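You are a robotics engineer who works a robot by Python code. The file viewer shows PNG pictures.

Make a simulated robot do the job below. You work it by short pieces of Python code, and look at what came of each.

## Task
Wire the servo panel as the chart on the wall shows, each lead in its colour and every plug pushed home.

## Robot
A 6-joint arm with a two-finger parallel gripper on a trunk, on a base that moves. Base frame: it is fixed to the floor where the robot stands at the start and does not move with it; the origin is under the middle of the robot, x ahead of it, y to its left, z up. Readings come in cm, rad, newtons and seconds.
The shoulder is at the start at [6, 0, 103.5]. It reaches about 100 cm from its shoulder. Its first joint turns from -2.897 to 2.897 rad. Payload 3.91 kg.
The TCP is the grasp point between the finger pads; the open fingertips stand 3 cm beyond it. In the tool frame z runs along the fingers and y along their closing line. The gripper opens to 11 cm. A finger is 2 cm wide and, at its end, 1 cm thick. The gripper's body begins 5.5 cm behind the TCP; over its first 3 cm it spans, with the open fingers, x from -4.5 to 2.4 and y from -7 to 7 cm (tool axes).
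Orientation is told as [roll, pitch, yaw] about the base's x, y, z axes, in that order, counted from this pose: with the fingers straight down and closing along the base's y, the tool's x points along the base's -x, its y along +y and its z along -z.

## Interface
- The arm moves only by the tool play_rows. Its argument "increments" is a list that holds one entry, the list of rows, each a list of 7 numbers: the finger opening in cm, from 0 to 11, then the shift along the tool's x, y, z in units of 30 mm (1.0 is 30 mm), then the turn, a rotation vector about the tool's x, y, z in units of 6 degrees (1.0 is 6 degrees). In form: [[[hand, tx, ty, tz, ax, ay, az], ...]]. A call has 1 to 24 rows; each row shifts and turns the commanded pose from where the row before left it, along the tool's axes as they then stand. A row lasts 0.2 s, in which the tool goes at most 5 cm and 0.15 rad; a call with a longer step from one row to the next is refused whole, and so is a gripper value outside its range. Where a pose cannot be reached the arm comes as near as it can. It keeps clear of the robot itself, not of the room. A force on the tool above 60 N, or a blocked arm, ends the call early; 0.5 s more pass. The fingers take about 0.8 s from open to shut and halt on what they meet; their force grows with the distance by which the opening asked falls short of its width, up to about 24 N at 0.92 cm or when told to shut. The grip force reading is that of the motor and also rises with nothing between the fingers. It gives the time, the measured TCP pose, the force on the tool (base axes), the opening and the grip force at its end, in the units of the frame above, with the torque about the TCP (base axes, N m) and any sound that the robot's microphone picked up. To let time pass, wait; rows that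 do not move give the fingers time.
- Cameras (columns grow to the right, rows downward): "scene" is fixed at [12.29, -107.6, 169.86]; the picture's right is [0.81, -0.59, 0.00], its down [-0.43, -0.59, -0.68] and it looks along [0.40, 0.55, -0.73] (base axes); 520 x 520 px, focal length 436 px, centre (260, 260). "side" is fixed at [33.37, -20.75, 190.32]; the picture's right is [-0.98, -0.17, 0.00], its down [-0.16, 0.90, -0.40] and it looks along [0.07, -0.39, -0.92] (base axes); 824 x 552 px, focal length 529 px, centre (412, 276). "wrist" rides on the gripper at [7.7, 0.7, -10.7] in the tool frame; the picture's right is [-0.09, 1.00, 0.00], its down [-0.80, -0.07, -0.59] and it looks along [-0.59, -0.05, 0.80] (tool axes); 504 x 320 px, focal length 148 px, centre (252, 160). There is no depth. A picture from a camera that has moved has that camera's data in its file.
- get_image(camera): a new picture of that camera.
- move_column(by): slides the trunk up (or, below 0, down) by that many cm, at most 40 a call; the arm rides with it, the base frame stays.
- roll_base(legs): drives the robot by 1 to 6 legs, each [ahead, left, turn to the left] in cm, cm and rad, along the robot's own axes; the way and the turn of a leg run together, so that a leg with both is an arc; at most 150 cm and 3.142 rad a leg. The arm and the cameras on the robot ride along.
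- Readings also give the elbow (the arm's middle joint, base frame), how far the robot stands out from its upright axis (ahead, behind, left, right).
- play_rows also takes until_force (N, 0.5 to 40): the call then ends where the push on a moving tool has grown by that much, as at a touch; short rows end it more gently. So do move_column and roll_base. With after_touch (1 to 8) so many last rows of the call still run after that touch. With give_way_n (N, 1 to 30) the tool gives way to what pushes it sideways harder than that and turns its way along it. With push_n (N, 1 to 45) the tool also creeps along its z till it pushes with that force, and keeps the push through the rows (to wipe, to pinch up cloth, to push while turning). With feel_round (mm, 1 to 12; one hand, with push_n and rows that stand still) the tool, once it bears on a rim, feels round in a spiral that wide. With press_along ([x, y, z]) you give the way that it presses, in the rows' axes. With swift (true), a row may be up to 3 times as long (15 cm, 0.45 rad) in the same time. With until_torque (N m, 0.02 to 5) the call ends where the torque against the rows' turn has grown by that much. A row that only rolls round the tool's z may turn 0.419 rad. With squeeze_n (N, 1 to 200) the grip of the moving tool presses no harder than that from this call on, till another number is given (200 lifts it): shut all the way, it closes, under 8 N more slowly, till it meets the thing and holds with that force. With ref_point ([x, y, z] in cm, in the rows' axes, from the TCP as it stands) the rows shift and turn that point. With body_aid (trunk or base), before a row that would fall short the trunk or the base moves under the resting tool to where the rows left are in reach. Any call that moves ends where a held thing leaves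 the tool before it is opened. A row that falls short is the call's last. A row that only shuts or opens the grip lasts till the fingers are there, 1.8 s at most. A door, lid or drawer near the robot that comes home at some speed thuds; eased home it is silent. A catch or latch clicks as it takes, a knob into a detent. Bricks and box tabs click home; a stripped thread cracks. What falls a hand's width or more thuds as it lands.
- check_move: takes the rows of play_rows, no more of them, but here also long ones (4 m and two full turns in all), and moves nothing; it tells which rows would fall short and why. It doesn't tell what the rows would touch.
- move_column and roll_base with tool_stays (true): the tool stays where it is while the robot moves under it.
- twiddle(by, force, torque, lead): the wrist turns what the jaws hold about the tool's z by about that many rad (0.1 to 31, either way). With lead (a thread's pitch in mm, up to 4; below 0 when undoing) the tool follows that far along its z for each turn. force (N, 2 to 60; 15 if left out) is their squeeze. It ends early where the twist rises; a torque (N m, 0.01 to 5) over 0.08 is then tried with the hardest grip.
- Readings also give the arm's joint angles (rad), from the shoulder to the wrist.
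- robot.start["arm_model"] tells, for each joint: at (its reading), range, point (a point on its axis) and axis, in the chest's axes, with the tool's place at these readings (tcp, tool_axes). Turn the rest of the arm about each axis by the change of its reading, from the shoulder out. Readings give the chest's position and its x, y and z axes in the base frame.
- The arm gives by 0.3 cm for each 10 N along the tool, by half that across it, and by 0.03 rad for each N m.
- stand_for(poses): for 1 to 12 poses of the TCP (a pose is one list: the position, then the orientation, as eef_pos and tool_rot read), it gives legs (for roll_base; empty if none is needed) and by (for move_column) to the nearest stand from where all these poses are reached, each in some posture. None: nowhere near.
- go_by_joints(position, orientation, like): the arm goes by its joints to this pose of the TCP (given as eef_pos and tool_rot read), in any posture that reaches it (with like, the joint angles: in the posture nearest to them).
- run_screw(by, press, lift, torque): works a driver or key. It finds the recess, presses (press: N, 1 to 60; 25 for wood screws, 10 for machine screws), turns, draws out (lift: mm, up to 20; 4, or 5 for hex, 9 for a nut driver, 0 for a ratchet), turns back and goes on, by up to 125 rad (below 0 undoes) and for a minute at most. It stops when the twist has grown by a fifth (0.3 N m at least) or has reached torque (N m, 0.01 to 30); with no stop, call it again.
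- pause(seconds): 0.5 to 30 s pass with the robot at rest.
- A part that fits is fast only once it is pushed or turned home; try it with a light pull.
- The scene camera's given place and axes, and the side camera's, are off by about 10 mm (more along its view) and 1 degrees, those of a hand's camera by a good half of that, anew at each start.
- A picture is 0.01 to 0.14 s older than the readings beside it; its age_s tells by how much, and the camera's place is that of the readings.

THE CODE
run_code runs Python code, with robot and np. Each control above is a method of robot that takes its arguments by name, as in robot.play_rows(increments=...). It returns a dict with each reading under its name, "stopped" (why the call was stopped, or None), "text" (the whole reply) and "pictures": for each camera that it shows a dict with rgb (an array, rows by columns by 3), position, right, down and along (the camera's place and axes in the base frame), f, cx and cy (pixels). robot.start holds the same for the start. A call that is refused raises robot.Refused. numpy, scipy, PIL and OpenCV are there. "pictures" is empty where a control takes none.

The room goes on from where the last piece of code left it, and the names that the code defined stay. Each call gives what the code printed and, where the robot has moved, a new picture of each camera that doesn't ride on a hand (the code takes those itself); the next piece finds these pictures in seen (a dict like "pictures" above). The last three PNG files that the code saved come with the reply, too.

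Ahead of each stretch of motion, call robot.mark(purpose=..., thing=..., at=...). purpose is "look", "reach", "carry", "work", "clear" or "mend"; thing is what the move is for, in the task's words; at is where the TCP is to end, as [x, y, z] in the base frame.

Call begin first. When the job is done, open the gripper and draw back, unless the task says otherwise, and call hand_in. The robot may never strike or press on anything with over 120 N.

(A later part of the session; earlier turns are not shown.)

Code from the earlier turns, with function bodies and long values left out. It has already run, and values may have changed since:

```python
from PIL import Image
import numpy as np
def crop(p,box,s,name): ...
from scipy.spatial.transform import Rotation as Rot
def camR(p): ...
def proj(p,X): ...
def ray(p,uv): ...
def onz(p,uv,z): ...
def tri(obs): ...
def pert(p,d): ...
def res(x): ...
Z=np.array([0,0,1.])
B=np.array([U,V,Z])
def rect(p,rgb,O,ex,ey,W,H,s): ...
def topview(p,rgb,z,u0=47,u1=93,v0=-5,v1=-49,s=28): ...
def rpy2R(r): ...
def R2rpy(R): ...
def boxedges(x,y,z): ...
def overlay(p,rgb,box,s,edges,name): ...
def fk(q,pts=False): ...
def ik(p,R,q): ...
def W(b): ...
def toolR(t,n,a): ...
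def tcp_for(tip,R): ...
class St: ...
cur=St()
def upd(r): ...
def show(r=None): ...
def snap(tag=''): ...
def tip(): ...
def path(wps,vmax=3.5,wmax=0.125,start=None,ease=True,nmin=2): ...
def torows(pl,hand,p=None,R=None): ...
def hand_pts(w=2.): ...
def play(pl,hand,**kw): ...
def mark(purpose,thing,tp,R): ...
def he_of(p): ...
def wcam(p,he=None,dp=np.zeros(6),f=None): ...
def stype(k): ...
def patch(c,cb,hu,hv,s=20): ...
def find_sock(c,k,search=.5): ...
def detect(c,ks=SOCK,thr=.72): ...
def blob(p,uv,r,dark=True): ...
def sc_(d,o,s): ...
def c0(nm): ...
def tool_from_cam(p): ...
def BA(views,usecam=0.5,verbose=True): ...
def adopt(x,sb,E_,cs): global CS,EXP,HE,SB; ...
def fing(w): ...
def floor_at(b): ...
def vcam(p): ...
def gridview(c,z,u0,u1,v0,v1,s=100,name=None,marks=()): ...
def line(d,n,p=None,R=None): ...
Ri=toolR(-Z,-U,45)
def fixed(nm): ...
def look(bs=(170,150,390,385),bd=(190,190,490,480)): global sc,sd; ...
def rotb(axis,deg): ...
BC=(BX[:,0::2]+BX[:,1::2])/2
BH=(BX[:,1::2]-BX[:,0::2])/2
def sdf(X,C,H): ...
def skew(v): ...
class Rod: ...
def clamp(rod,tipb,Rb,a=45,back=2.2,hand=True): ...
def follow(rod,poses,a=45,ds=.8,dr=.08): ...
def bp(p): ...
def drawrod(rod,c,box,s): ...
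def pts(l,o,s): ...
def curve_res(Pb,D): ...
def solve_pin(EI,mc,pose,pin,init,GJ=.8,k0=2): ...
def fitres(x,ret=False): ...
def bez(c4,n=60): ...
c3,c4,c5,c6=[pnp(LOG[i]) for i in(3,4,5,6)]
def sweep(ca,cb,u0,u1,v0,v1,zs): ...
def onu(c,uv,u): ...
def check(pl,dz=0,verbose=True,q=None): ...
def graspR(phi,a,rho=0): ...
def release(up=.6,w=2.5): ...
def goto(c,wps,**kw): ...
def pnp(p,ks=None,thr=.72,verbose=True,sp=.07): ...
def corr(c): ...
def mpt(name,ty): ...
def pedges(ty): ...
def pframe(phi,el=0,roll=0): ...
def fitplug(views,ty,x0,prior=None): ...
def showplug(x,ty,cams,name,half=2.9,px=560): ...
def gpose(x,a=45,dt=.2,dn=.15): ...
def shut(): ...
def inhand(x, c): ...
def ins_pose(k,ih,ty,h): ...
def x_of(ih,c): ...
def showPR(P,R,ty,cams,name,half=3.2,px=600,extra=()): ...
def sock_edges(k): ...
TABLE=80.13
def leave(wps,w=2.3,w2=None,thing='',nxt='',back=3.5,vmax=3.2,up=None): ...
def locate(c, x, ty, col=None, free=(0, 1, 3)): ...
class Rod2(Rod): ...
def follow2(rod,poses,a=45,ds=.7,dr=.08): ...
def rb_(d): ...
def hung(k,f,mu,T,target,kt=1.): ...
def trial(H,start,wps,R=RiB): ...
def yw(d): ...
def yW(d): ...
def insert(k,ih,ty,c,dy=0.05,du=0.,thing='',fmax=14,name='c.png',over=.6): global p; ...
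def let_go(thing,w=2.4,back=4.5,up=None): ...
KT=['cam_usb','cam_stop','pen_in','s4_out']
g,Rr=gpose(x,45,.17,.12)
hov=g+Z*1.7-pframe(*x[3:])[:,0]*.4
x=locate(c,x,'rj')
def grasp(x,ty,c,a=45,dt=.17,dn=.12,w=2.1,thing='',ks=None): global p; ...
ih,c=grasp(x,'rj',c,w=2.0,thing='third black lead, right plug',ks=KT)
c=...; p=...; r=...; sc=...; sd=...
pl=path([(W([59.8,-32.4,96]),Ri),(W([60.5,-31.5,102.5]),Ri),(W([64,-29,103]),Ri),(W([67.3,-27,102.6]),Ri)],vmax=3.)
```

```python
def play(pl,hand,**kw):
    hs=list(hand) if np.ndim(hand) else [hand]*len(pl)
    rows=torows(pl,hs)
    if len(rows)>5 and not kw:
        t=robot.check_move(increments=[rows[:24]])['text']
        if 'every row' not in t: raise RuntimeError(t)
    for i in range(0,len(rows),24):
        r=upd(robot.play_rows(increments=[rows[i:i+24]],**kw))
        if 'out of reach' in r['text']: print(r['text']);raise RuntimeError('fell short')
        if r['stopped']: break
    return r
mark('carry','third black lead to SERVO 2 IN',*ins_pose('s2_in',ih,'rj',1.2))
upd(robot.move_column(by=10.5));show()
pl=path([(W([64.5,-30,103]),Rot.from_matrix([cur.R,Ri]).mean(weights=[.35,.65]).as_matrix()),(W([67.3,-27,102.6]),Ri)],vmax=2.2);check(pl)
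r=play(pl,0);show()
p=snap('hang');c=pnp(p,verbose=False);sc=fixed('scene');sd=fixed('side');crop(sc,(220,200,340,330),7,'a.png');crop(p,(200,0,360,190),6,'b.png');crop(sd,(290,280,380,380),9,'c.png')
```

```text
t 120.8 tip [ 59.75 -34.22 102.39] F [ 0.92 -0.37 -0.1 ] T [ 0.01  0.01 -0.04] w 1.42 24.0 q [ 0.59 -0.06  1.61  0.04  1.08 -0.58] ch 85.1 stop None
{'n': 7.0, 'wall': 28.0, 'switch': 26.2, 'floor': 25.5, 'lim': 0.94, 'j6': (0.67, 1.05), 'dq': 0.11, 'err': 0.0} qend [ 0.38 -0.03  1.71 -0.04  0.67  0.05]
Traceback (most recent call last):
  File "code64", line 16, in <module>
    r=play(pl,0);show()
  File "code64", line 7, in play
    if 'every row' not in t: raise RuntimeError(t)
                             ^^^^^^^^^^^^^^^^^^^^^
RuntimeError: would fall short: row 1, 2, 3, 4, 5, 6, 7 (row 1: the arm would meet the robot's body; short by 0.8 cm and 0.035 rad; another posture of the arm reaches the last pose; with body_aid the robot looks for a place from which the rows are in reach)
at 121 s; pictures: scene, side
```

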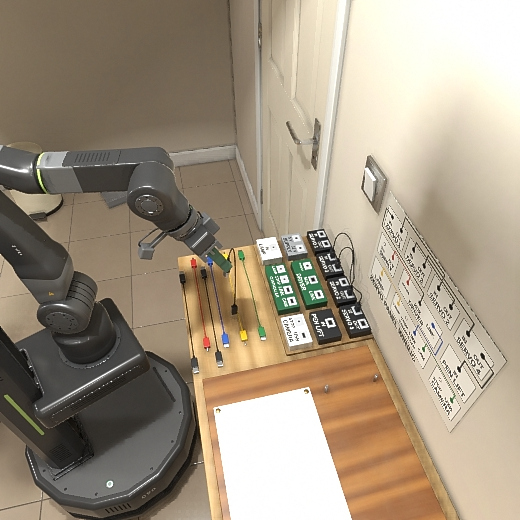

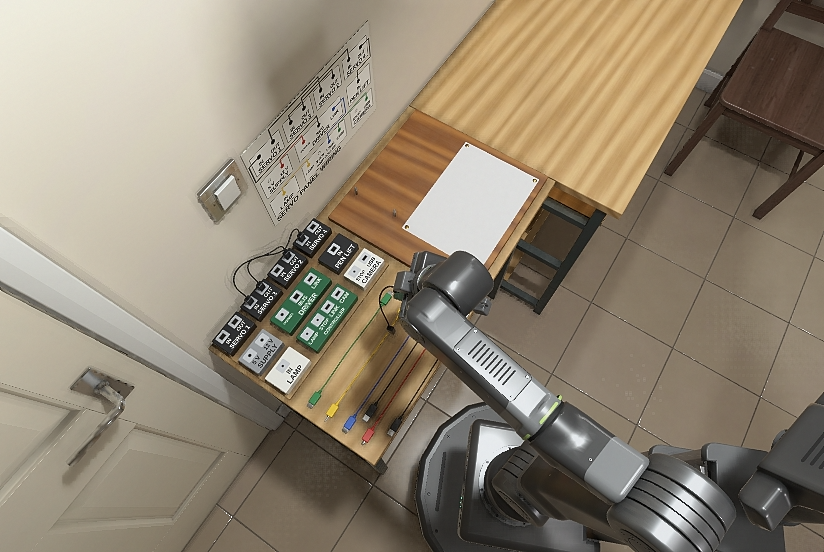

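```python
def cm(pl): return robot.check_move(increments=[torows(pl,0)[:24]])['text'][:110]
for d in([1,0,0],[3,0,0],[3,3,0],[0,0,-2],[0,2,0],[0,-2,0]):
    pl=line(W(d),1);print(d,cm(pl),check(pl,verbose=False)['q'])
m=lambda w:Rot.from_matrix([cur.R,Ri]).mean(weights=[1-w,w]).as_matrix()
for wps in ([(W([63,-33,102.8]),cur.R),(W([66,-30,102.8]),m(.3)),(W([67.5,-27,102.6]),m(.6))],[(W([63,-33,102.8]),cur.R),(W([66,-30,102.8]),m(.3)),(W([67.5,-27,102.6]),m(1))]):
    pl=path(wps,vmax=2.2);print(cm(pl));print(np.array([check([a],verbose=False)['q'][:3] for a in pl]).T)
print(B@m(.6),B@yW(20))
```

```text
[1, 0, 0] every row is in reach [ 0.58 -0.03  1.6   0.03  1.07 -0.56]
[3, 0, 0] every row is in reach [ 0.57  0.01  1.56  0.02  1.06 -0.55]
[3, 3, 0] every row is in reach [ 0.47 -0.01  1.59 -0.03  1.05 -0.44]
[0, 0, -2] every row is in reach [ 0.59 -0.05  1.67  0.03  1.02 -0.57]
[0, 2, 0] would fall short: row 1 (row 1: the arm would meet the robot's body; short by 2.0 cm and 0.0 rad; the last pos [ 0.52 -0.07  1.64 -0.01  1.07 -0.49]
[0, -2, 0] every row is in reach [ 0.65 -0.04  1.6   0.07  1.08 -0.64]
every row is in reach
[[ 0.57  0.54  0.51  0.48  0.43  0.4   0.37]
 [-0.04 -0.01  0.01  0.02  0.02  0.02  0.02]
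 [ 1.6   1.57  1.56  1.56  1.58  1.61  1.62]]
every row is in reach
[[ 0.57  0.54  0.51  0.46  0.44  0.41  0.39  0.38]
 [-0.04 -0.01  0.02  0.03  0.02  0.   -0.01 -0.02]
 [ 1.6   1.57  1.56  1.57  1.59  1.64  1.68  1.7 ]]
[[-0.77 -0.12  0.62]
 [-0.16  0.99 -0.01]
 [-0.61 -0.11 -0.78]] [[-0.66 -0.34  0.66]
 [-0.24  0.94  0.24]
 [-0.71 -0.   -0.71]]
at 122 s; pictures: scene, side
```

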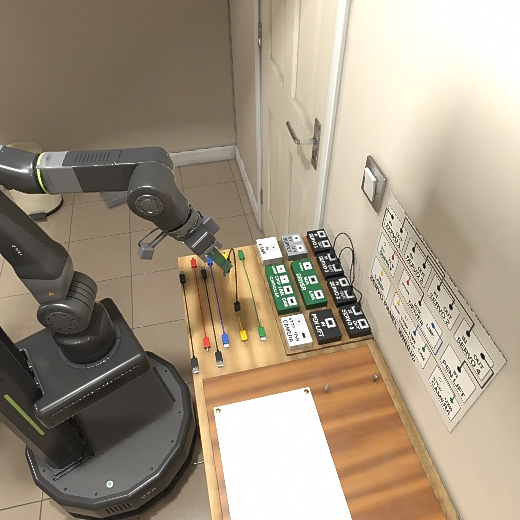

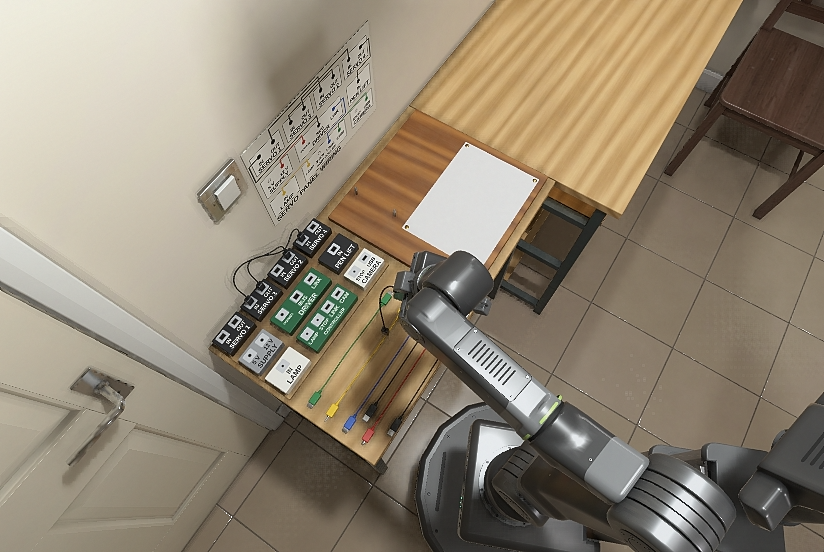

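```python
Rt=yW(15);m=Rot.from_matrix([cur.R,Rt]).mean(weights=[.65,.35]).as_matrix()
pl=path([(W([63,-33,102.8]),cur.R),(W([66,-30,102.9]),m),(W([68,-27.2,102.6]),Rt)],vmax=2.0);check(pl);print(cm(pl))
r=play(pl,0);show()
p=snap('hang');c=pnp(p,verbose=False);sc=fixed('scene');sd=fixed('side');crop(sc,(220,200,340,330),7,'a.png');crop(p,(230,0,350,120),8,'b.png');crop(sd,(290,280,380,380),9,'c.png')
```

```text
{'n': 8.0, 'wall': 26.3, 'switch': 24.5, 'floor': 25.5, 'lim': 0.94, 'j6': (0.82, 1.07), 'dq': 0.11, 'err': 0.0} qend [ 0.54  0.02  1.59  0.38  0.82 -0.55]
every row is in reach
t 125.0 tip [ 68.01 -27.16 102.52] F [-0.09 -0.04  0.1 ] T [0.04 0.01 0.01] w 1.42 23.8 q [ 0.54  0.02  1.59  0.38  0.82 -0.55] ch 85.1 stop None
at 126 s; pictures: scene, side, a.png, b.png, c.png
```

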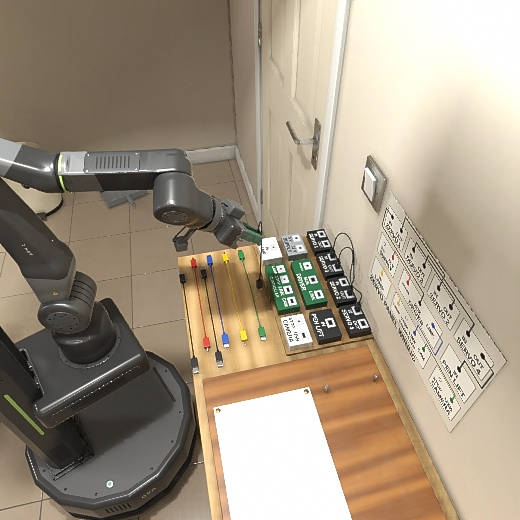

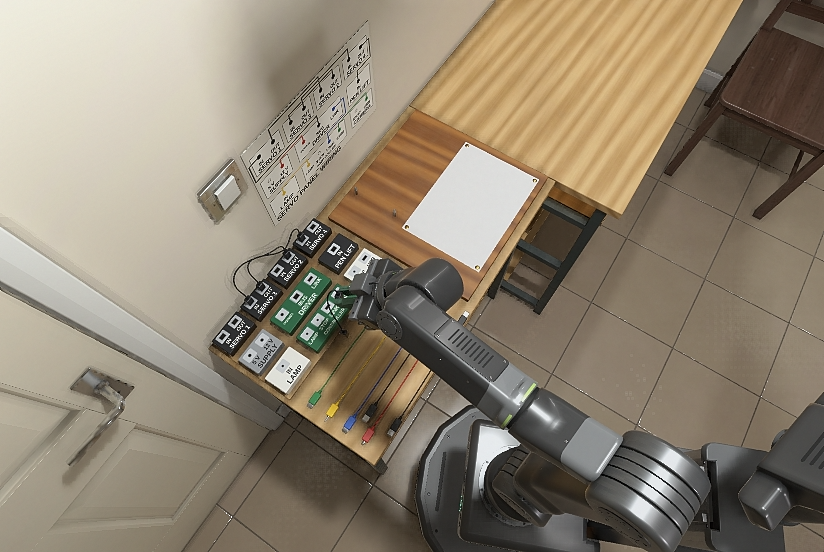

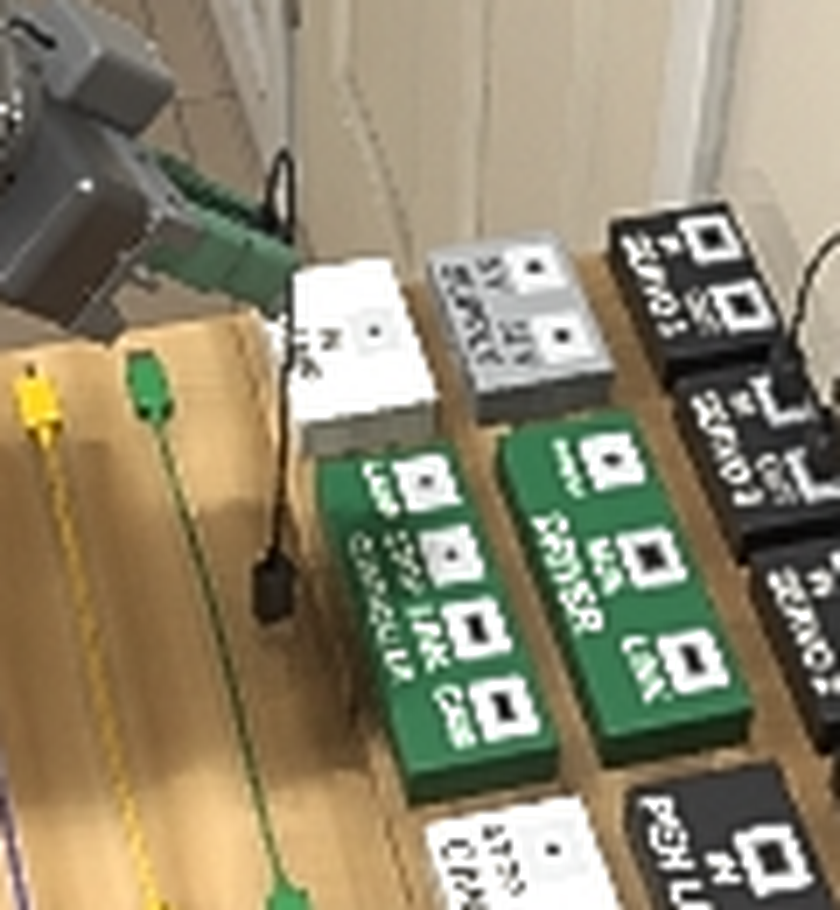

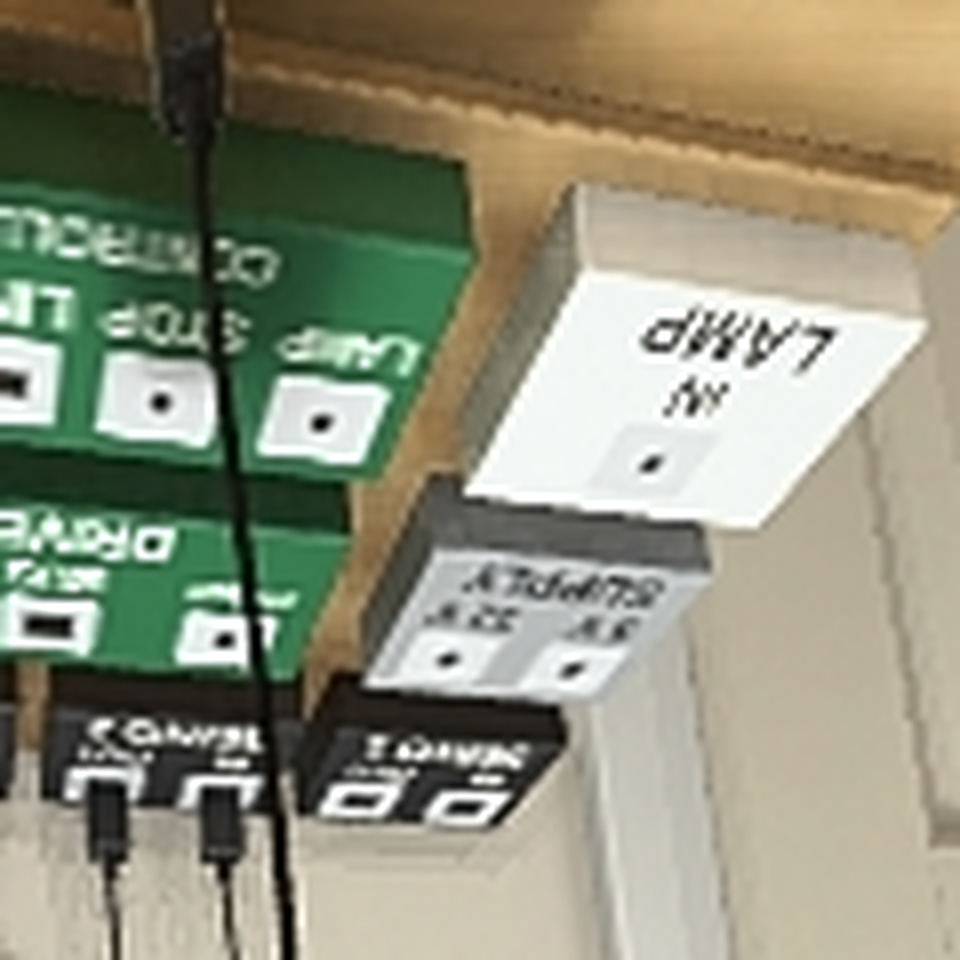

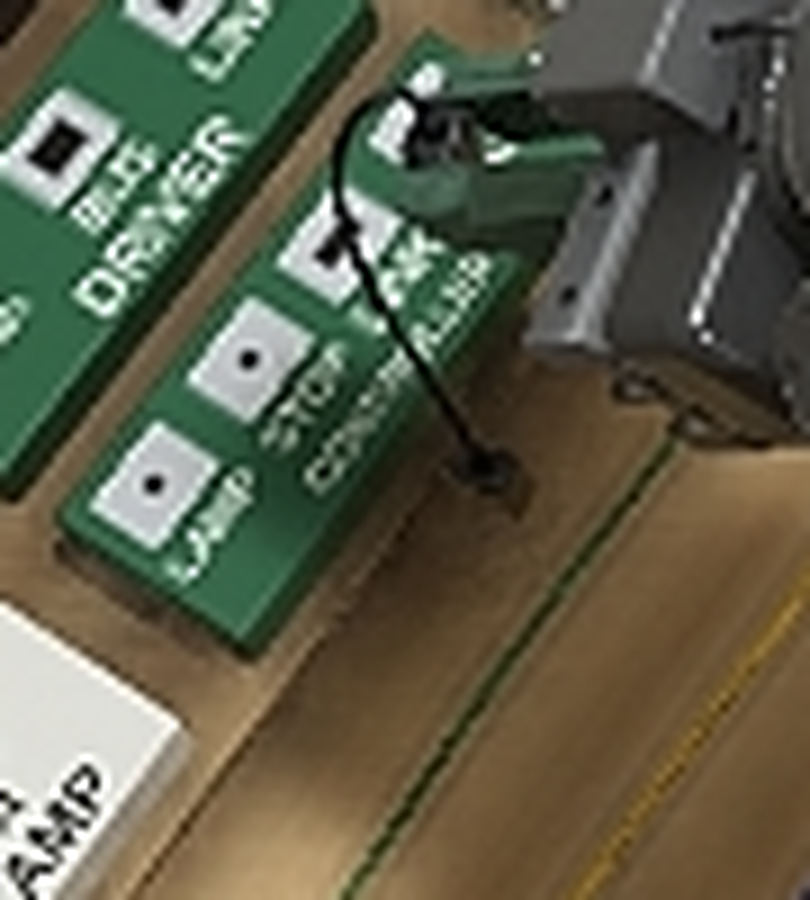

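```python
g,Rs_=ins_pose('s2_in',ih,'rj',1.15)
mark('carry','third black lead to SERVO 2 IN',g,Rs_)
pl=path([(W([70.5,-26,102.5]),yW(20)),(W([77,-25.8,100.5]),yW(20)),(W([83.6,-27.6,94.3]),yW(5)),(W([87,-29.3,88.4]),Rs_),(g,Rs_)],vmax=2.2);check(pl)
r=play(pl,0);show()
p=snap('pre s2_in');c=pnp(p,['s1_in','s1_out','s2_in','drv_bus','drv_link','s4_out','pen_in'],thr=.6);sc=fixed('scene');sd=fixed('side')
showPR(*x_of(ih,c),'rj',[c],'c.png',extra=sock_edges('s2_in'));crop(p,(130,60,380,220),5,'a.png');crop(sd,(230,220,370,370),6,'b.png')
```

```text
{'n': 15.0, 'wall': 5.5, 'switch': 11.3, 'floor': 6.6, 'lim': 1.08, 'j6': (0.37, 0.85), 'dq': 0.11, 'err': 0.0} qend [ 0.44  0.63  1.35  0.06  0.38 -0.08]
t 130.1 tip [ 89.86 -29.33  87.34] F [-0.12  0.28 -1.  ] T [-0.03 -0.01  0.02] w 1.42 24.2 q [ 0.44  0.62  1.35  0.09  0.39 -0.11] ch 84.9 stop None
pnp {'s1_in': 0.07, 's1_out': 0.06, 'drv_bus': 0.32, 'drv_link': 1.34, 's4_out': 0.22} corr [-0.04 -0.01  0.04] tip [ 89.81 -29.35  87.36]
at 130 s; pictures: scene, side, c.png, a.png, b.png
```

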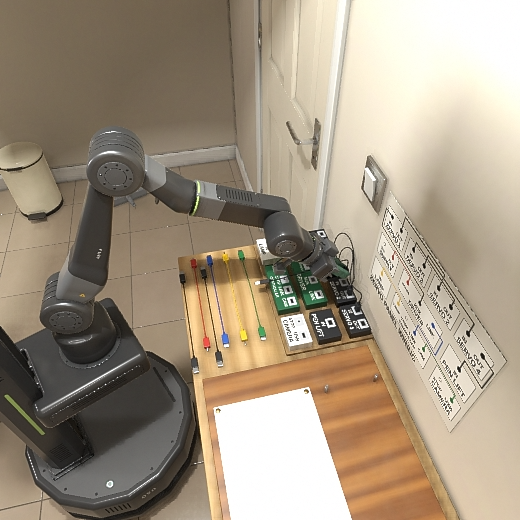

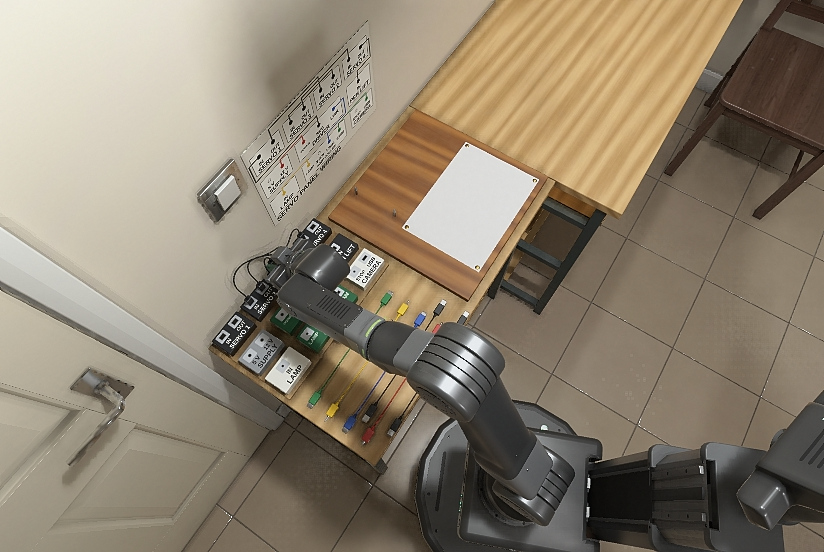

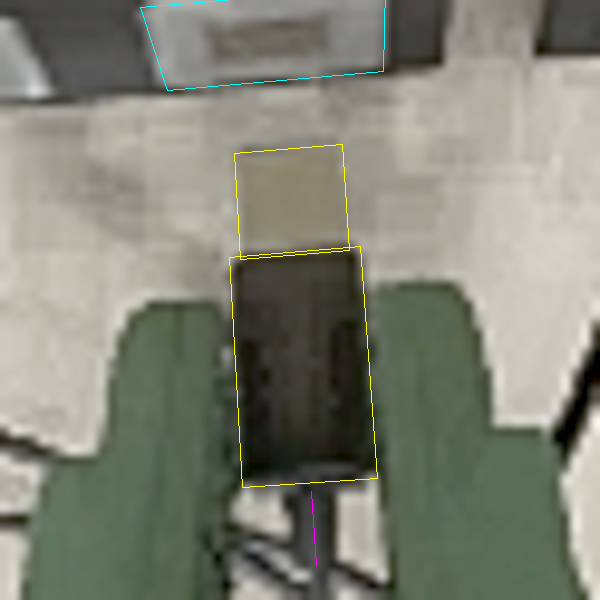

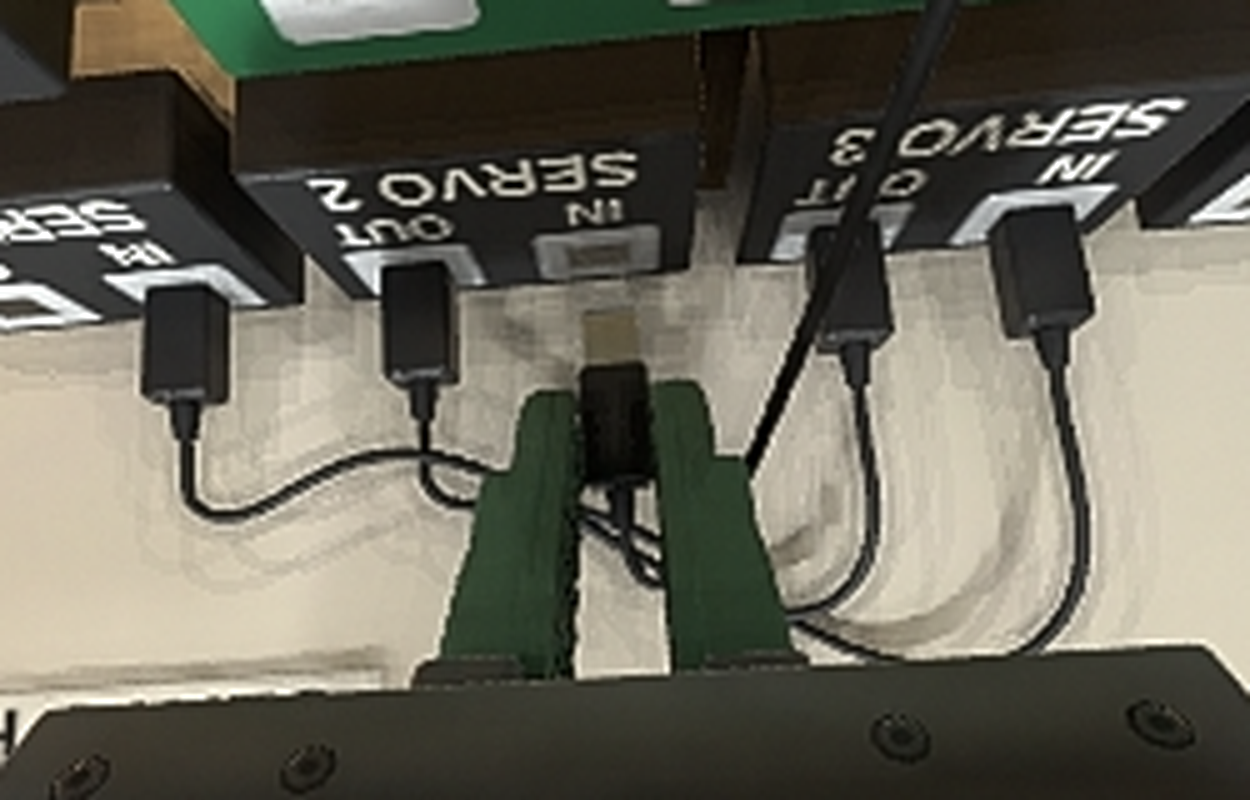

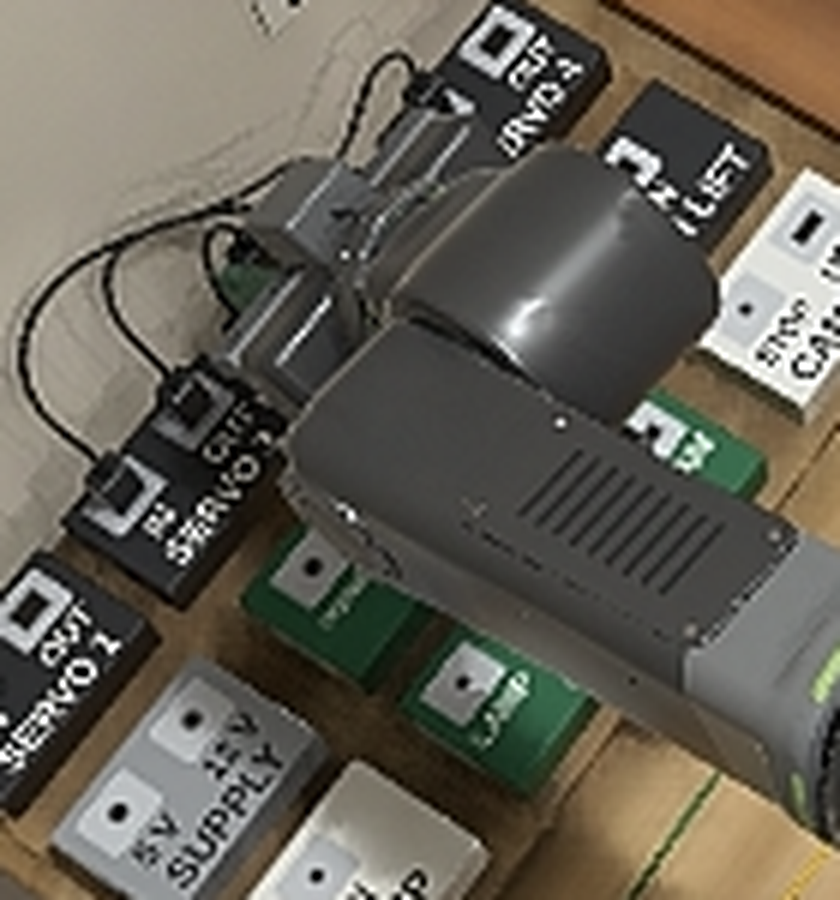

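```python
r=insert('s2_in',ih,'rj',c,thing='third black lead, plug into SERVO 2 IN',over=.55,fmax=15)
sc=fixed('scene');crop(sc,(248,268,288,298),24,'a.png')
```

```text
offset [ 0.03 -0.15 -1.48]
t 133.6 tip [ 89.85 -29.46  84.75] F [-0.35  0.83 10.1 ] T [ 0.04 -0.33 -0.01] w 1.42 24.5 q [ 0.44  0.65  1.39  0.06  0.31 -0.08] ch 85.1 stop None
depth 1.12 of 1.2 heard snap
at 134 s; pictures: scene, side, c.png, a.png
```

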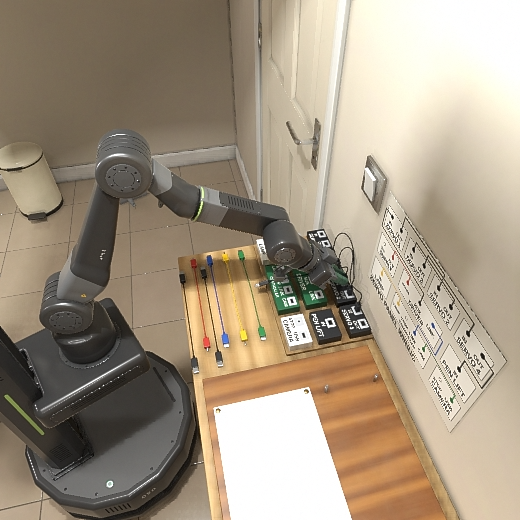

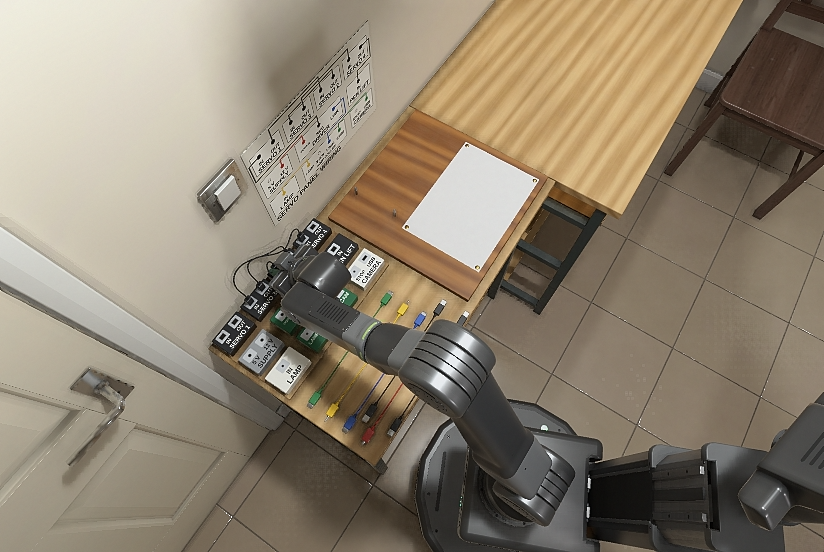

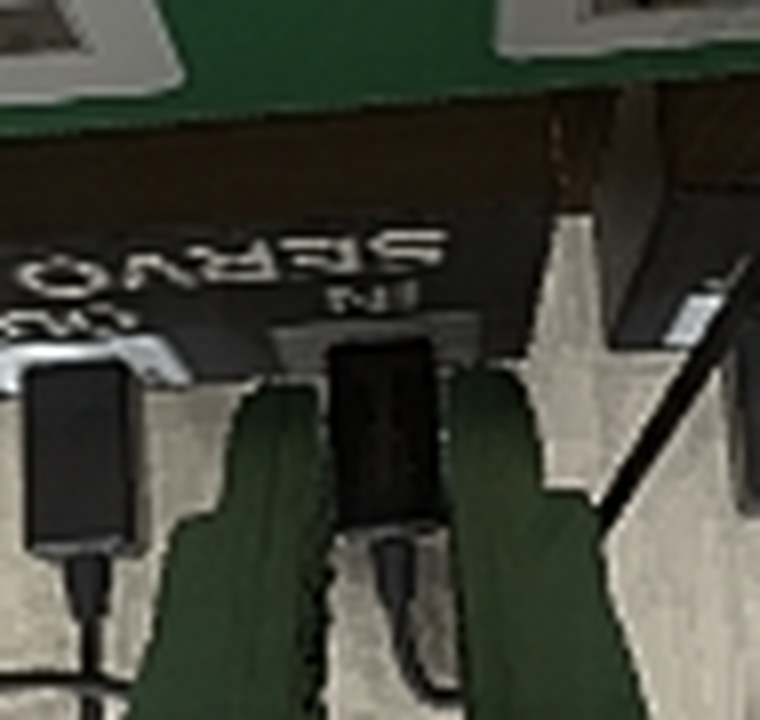

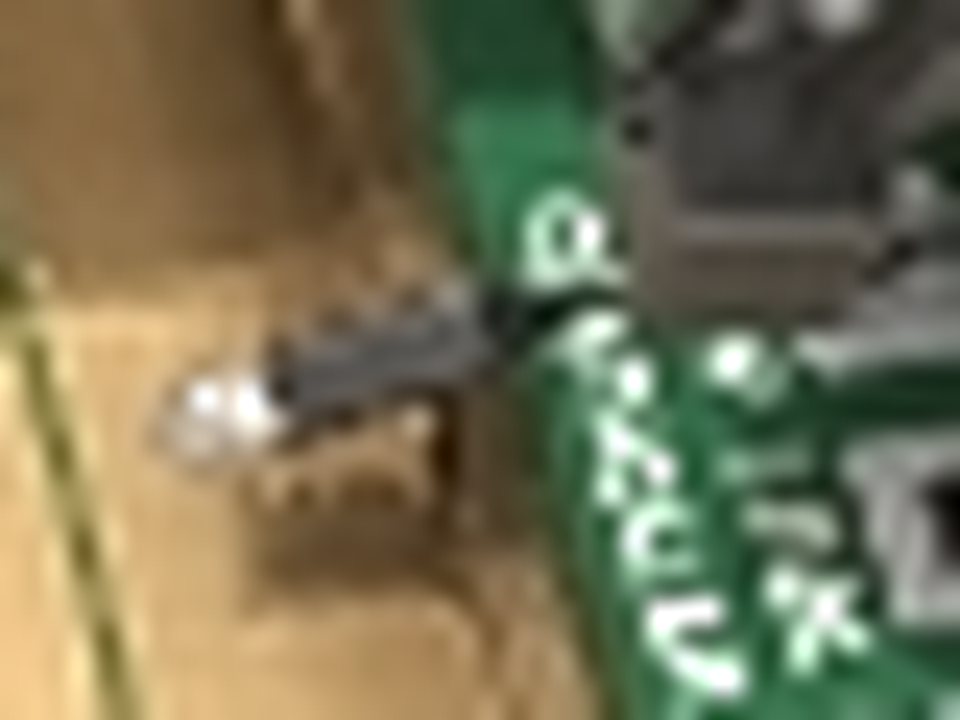

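```python
P_=B@onz(sc,(248+375/24,268+355/24),83.5);print(P_)
x=np.r_[P_,10,22,0]
g,Rr=gpose(x,42,.1,.2);hov=g+Z*3.3
r=leave([(W([77,-26.5,91]),Rot.from_matrix([cur.R,Rr]).mean().as_matrix()),(hov,Rr)],w=2.3,w2=2.6,thing='third black lead, seated plug',nxt='third black lead, free plug',vmax=2.8)
KF=['lamp_in','ctl_lamp','ctl_link','ctl_cam','cam_usb','cam_stop','sup_12','sup_5','pen_in']
p=snap('k3a');c=pnp(p,KF);sc=fixed('scene');sd=fixed('side');crop(p,(220,105,290,175),14,'a.png');crop(sc,(248,268,288,298),24,'b.png');crop(sd,(310,305,360,350),18,'c.png')
```

```text
[ 69.74 -24.96  83.5 ]
{'n': 16.0, 'wall': 5.6, 'switch': 9.0, 'floor': 4.5, 'lim': 0.32, 'j6': (0.31, 1.69), 'dq': 0.17, 'err': 0.0} qend [0.38 0.65 1.14 0.07 1.69 0.2 ]
t 138.0 tip [ 69.37 -25.09  87.01] F [ 0.38  0.38 -0.2 ] T [0.01 0.02 0.02] w 2.6 0.1 q [0.38 0.64 1.16 0.07 1.68 0.19] ch 85.0 stop None
pnp {'lamp_in': 0.06} corr [-0.03 -0.01 -0.02] tip [ 69.34 -25.09  86.88]
at 138 s; pictures: scene, side, a.png, b.png, c.png
```

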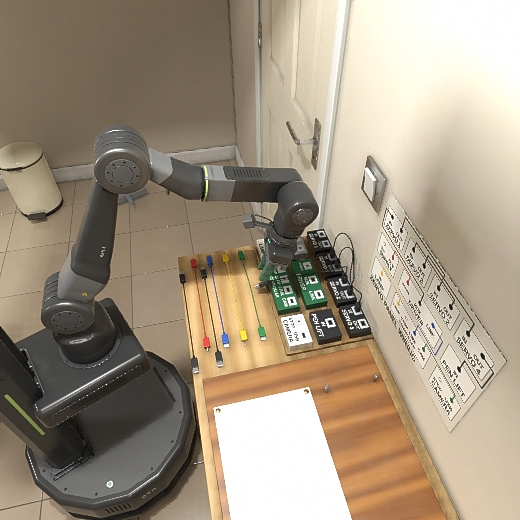

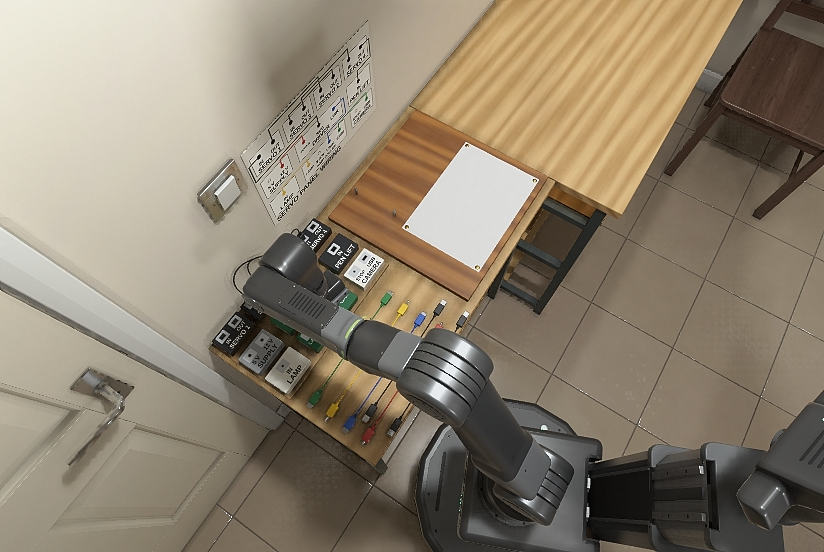

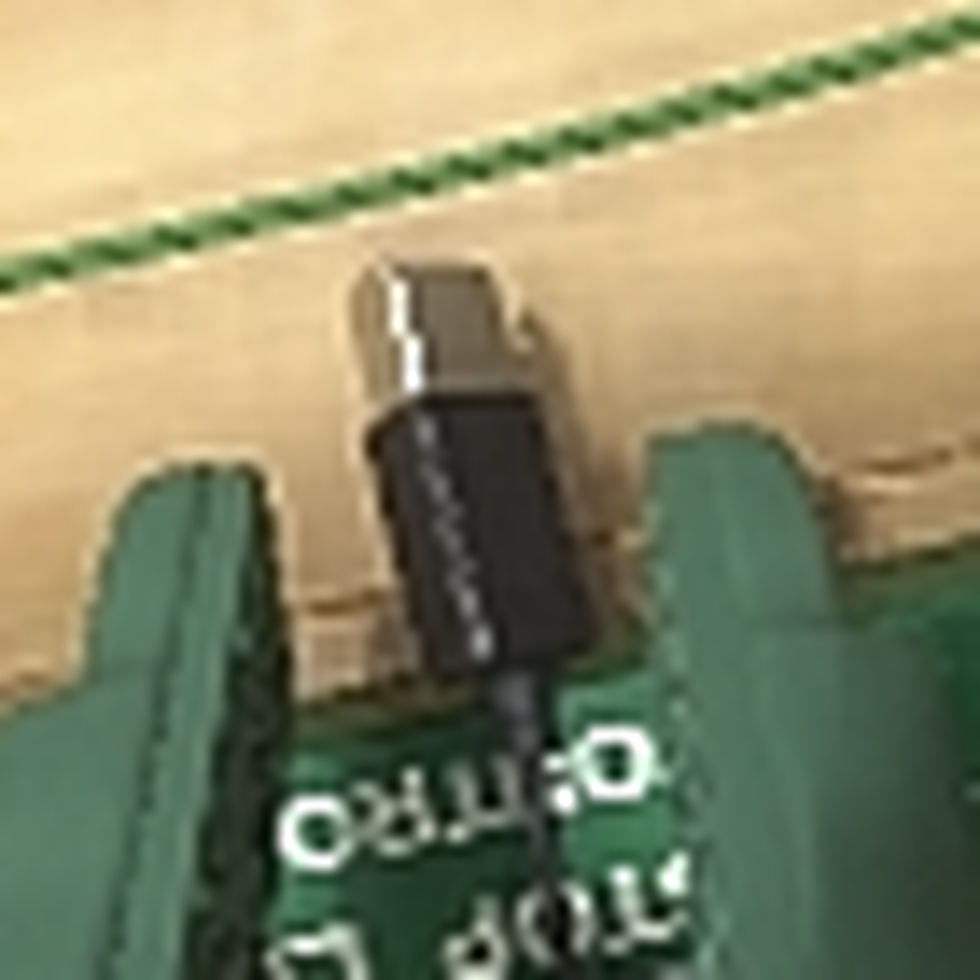

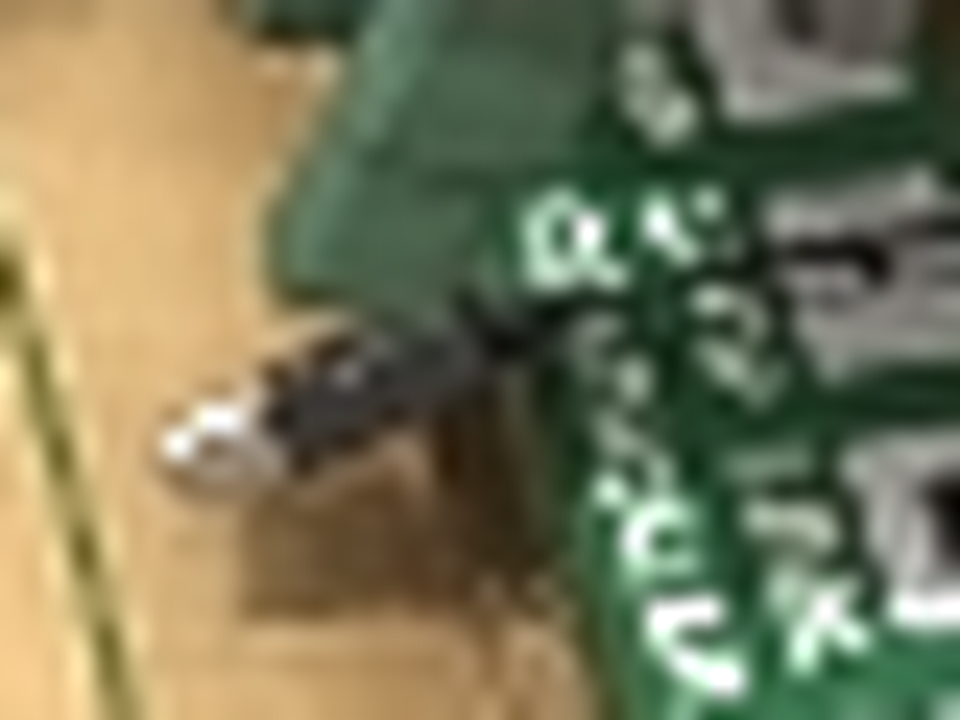

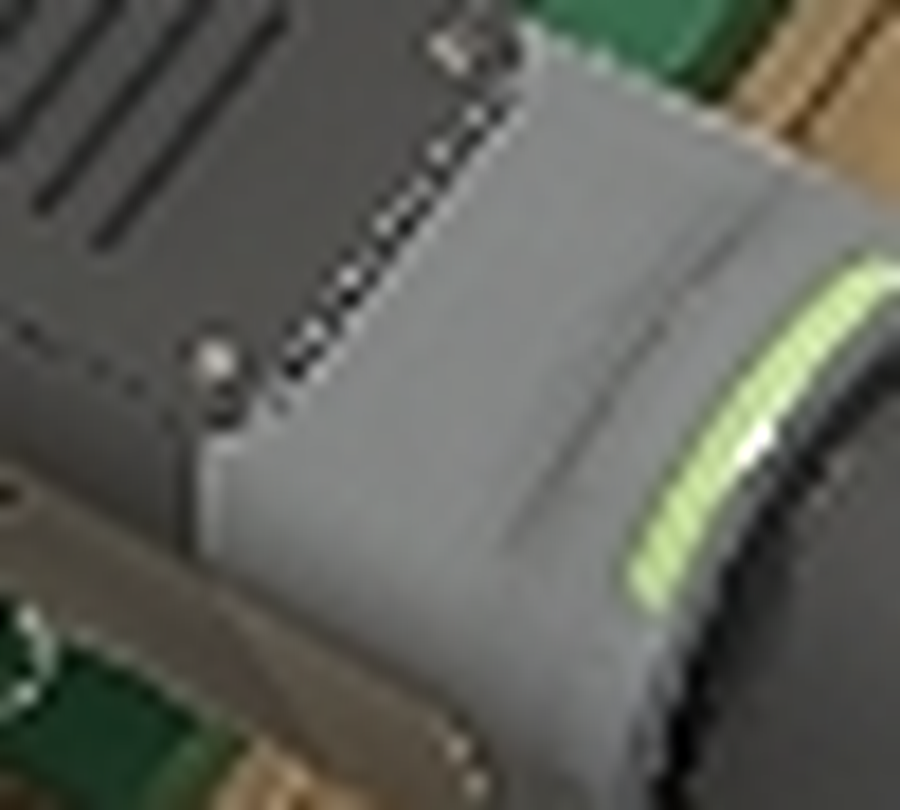

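```python
dw=sc_({'fLT':(417,397),'fRT':(540,392),'rRT':(597,650),'rLT':(487,672),'fLB':(365,435),'rLB':(432,675),'tLT':(390,262),'tRT':(490,268),'tLB':(352,295)},(220,105),14)
dsc=sc_({'tCC':(178,455),'fLB':(300,475),'sCC':(545,315)},(248,268),24)
x=fitplug([(c,dw,.6),(sc,dsc,.6)],'rj',[69.8,-25,83.3,3,25,30])
showplug(x,'rj',[c,sc],'a.png',px=700)
def finger_clear(g,R,w):
    pts=np.array([(a,s*(w/2+b),z) for a in(-1,0,1) for s in(1,-1) for b,z in((0,0),(1,0),(0,-1),(1,-1),(0,-2.2),(1.5,-2.2),(1.5,-4),(1.7,-6))])
    return sdf((g+pts@R.T)@B.T,BC,BH)[0].min().round(2)
for a in(42,46):
    g,Rr=gpose(x,a,.12,.2);print(B@g,finger_clear(g,Rr,2.2),end=' ');check([(g+Z*1.5-3*Rr[:,2],Rr),(g-3*Rr[:,2],Rr)])
```

```text
plug [ 69.8  -25.09  83.18  -0.29  17.62  41.16] sd [0.03 0.03 0.13 0.89 2.48 3.54] rms 0.71
[ 69.64 -24.96  83.28] -0.46 {'n': 2.0, 'wall': 6.3, 'switch': 11.3, 'floor': 1.1, 'lim': 0.2, 'j6': (1.77, 1.8), 'dq': 0.46, 'err': 0.0} qend [ 0.17  0.81  1.19 -0.39  1.77  0.65]
[ 69.64 -24.96  83.28] -0.56 {'n': 2.0, 'wall': 5.0, 'switch': 10.1, 'floor': 0.8, 'lim': 0.13, 'j6': (1.84, 1.87), 'dq': 0.44, 'err': 0.01} qend [ 0.19  0.85  1.14 -0.36  1.84  0.64]
at 138 s; pictures: a.png
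```

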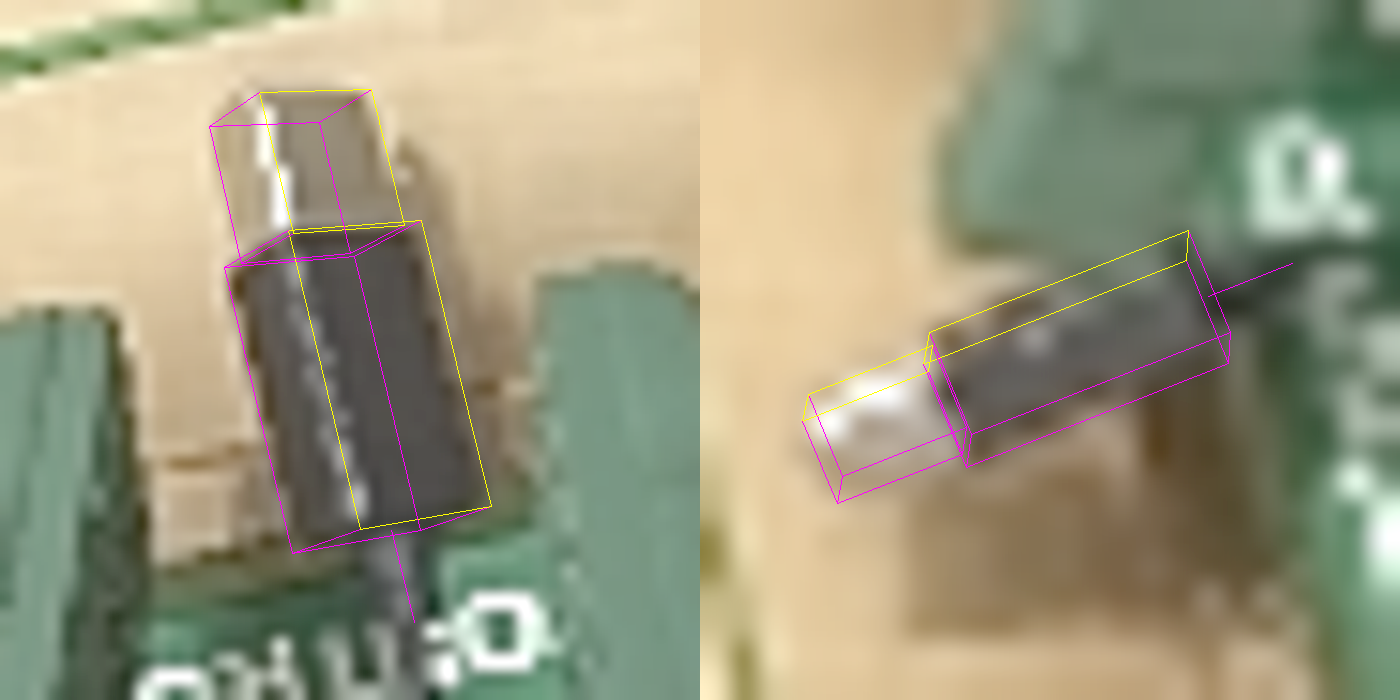

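```python
def finger_clear(g,R,w):
    zs=[(b,z) for z in np.linspace(0,-1.9,6) for b in(0,1)]+[(b,z) for z in np.linspace(-2.1,-6,9) for b in(0,1.55)]
    pts=np.array([(a,s*(w/2+b),z) for a in(-1,1) for s in(1,-1) for b,z in zs])
    return sdf((g+pts@R.T)@B.T,BC,BH)[0].min().round(2)
for roll in(41,36):
 for a in(36,38,40,42):
  out=[]
  for dt,dn in((.15,.2),(.3,.2),(.3,.35)):
    y=x.copy();y[5]=roll;g,Rr=gpose(y,a,dt,dn);out.append(float(finger_clear(g,Rr,1.9)))
  i=check([(g-3*Rr[:,2],Rr)],verbose=False);print(roll,a,out,'floor',i['floor'],'lim',i['lim'])
```

```text
41 36 [-0.35, -0.4, -0.29] floor 1.5 lim 0.34
41 38 [-0.39, -0.44, -0.33] floor 1.4 lim 0.3
41 40 [-0.43, -0.48, -0.37] floor 1.3 lim 0.27
41 42 [-0.48, -0.52, -0.41] floor 1.1 lim 0.23
36 36 [-0.26, -0.16, -0.08] floor 2.3 lim 0.37
36 38 [-0.29, -0.21, -0.11] floor 2.1 lim 0.33
36 40 [-0.33, -0.25, -0.15] floor 2.0 lim 0.3
36 42 [-0.36, -0.3, -0.19] floor 1.8 lim 0.26
at 138 s; pictures: none, as the robot has not moved
```

```python
c_old,dw_old=c,dw
y=x.copy();y[5]=28;g,Rr=gpose(y,40,.25,.3);print(finger_clear(g,Rr,2.1))
hov=g+pframe(*y[3:])[:,2]*1.7
mark('reach','third black lead, free plug',g,Rr)
pl=goto(c,[(hov,Rr)],vmax=1.5);check(pl)
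r=play(pl,2.3);show()
p=snap('k3a2');c=pnp(p,KF+['ctl_stop']);sc=fixed('scene');crop(p,(220,105,290,175),14,'b.png');showplug(x,'rj',[c,sc],'a.png',px=700)
```

```text
-0.08
{'n': 6.0, 'wall': 8.6, 'switch': 8.1, 'floor': 4.7, 'lim': 0.3, 'j6': (1.68, 1.71), 'dq': 0.08, 'err': 0.0} qend [ 0.2   0.72  1.21 -0.28  1.71  0.48]
t 139.6 tip [ 69.08 -24.14  84.83] F [ 0.04 -0.85 -0.8 ] T [ 0.01  0.01 -0.01] w 2.31 0.1 q [ 0.2   0.72  1.22 -0.28  1.71  0.48] ch 85.0 stop None
pnp {'cam_usb': 0.04, 'cam_stop': 0.05} corr [-0.02  0.01 -0.02] tip [ 69.08 -24.15  84.83]
at 140 s; pictures: scene, side, b.png, a.png
```

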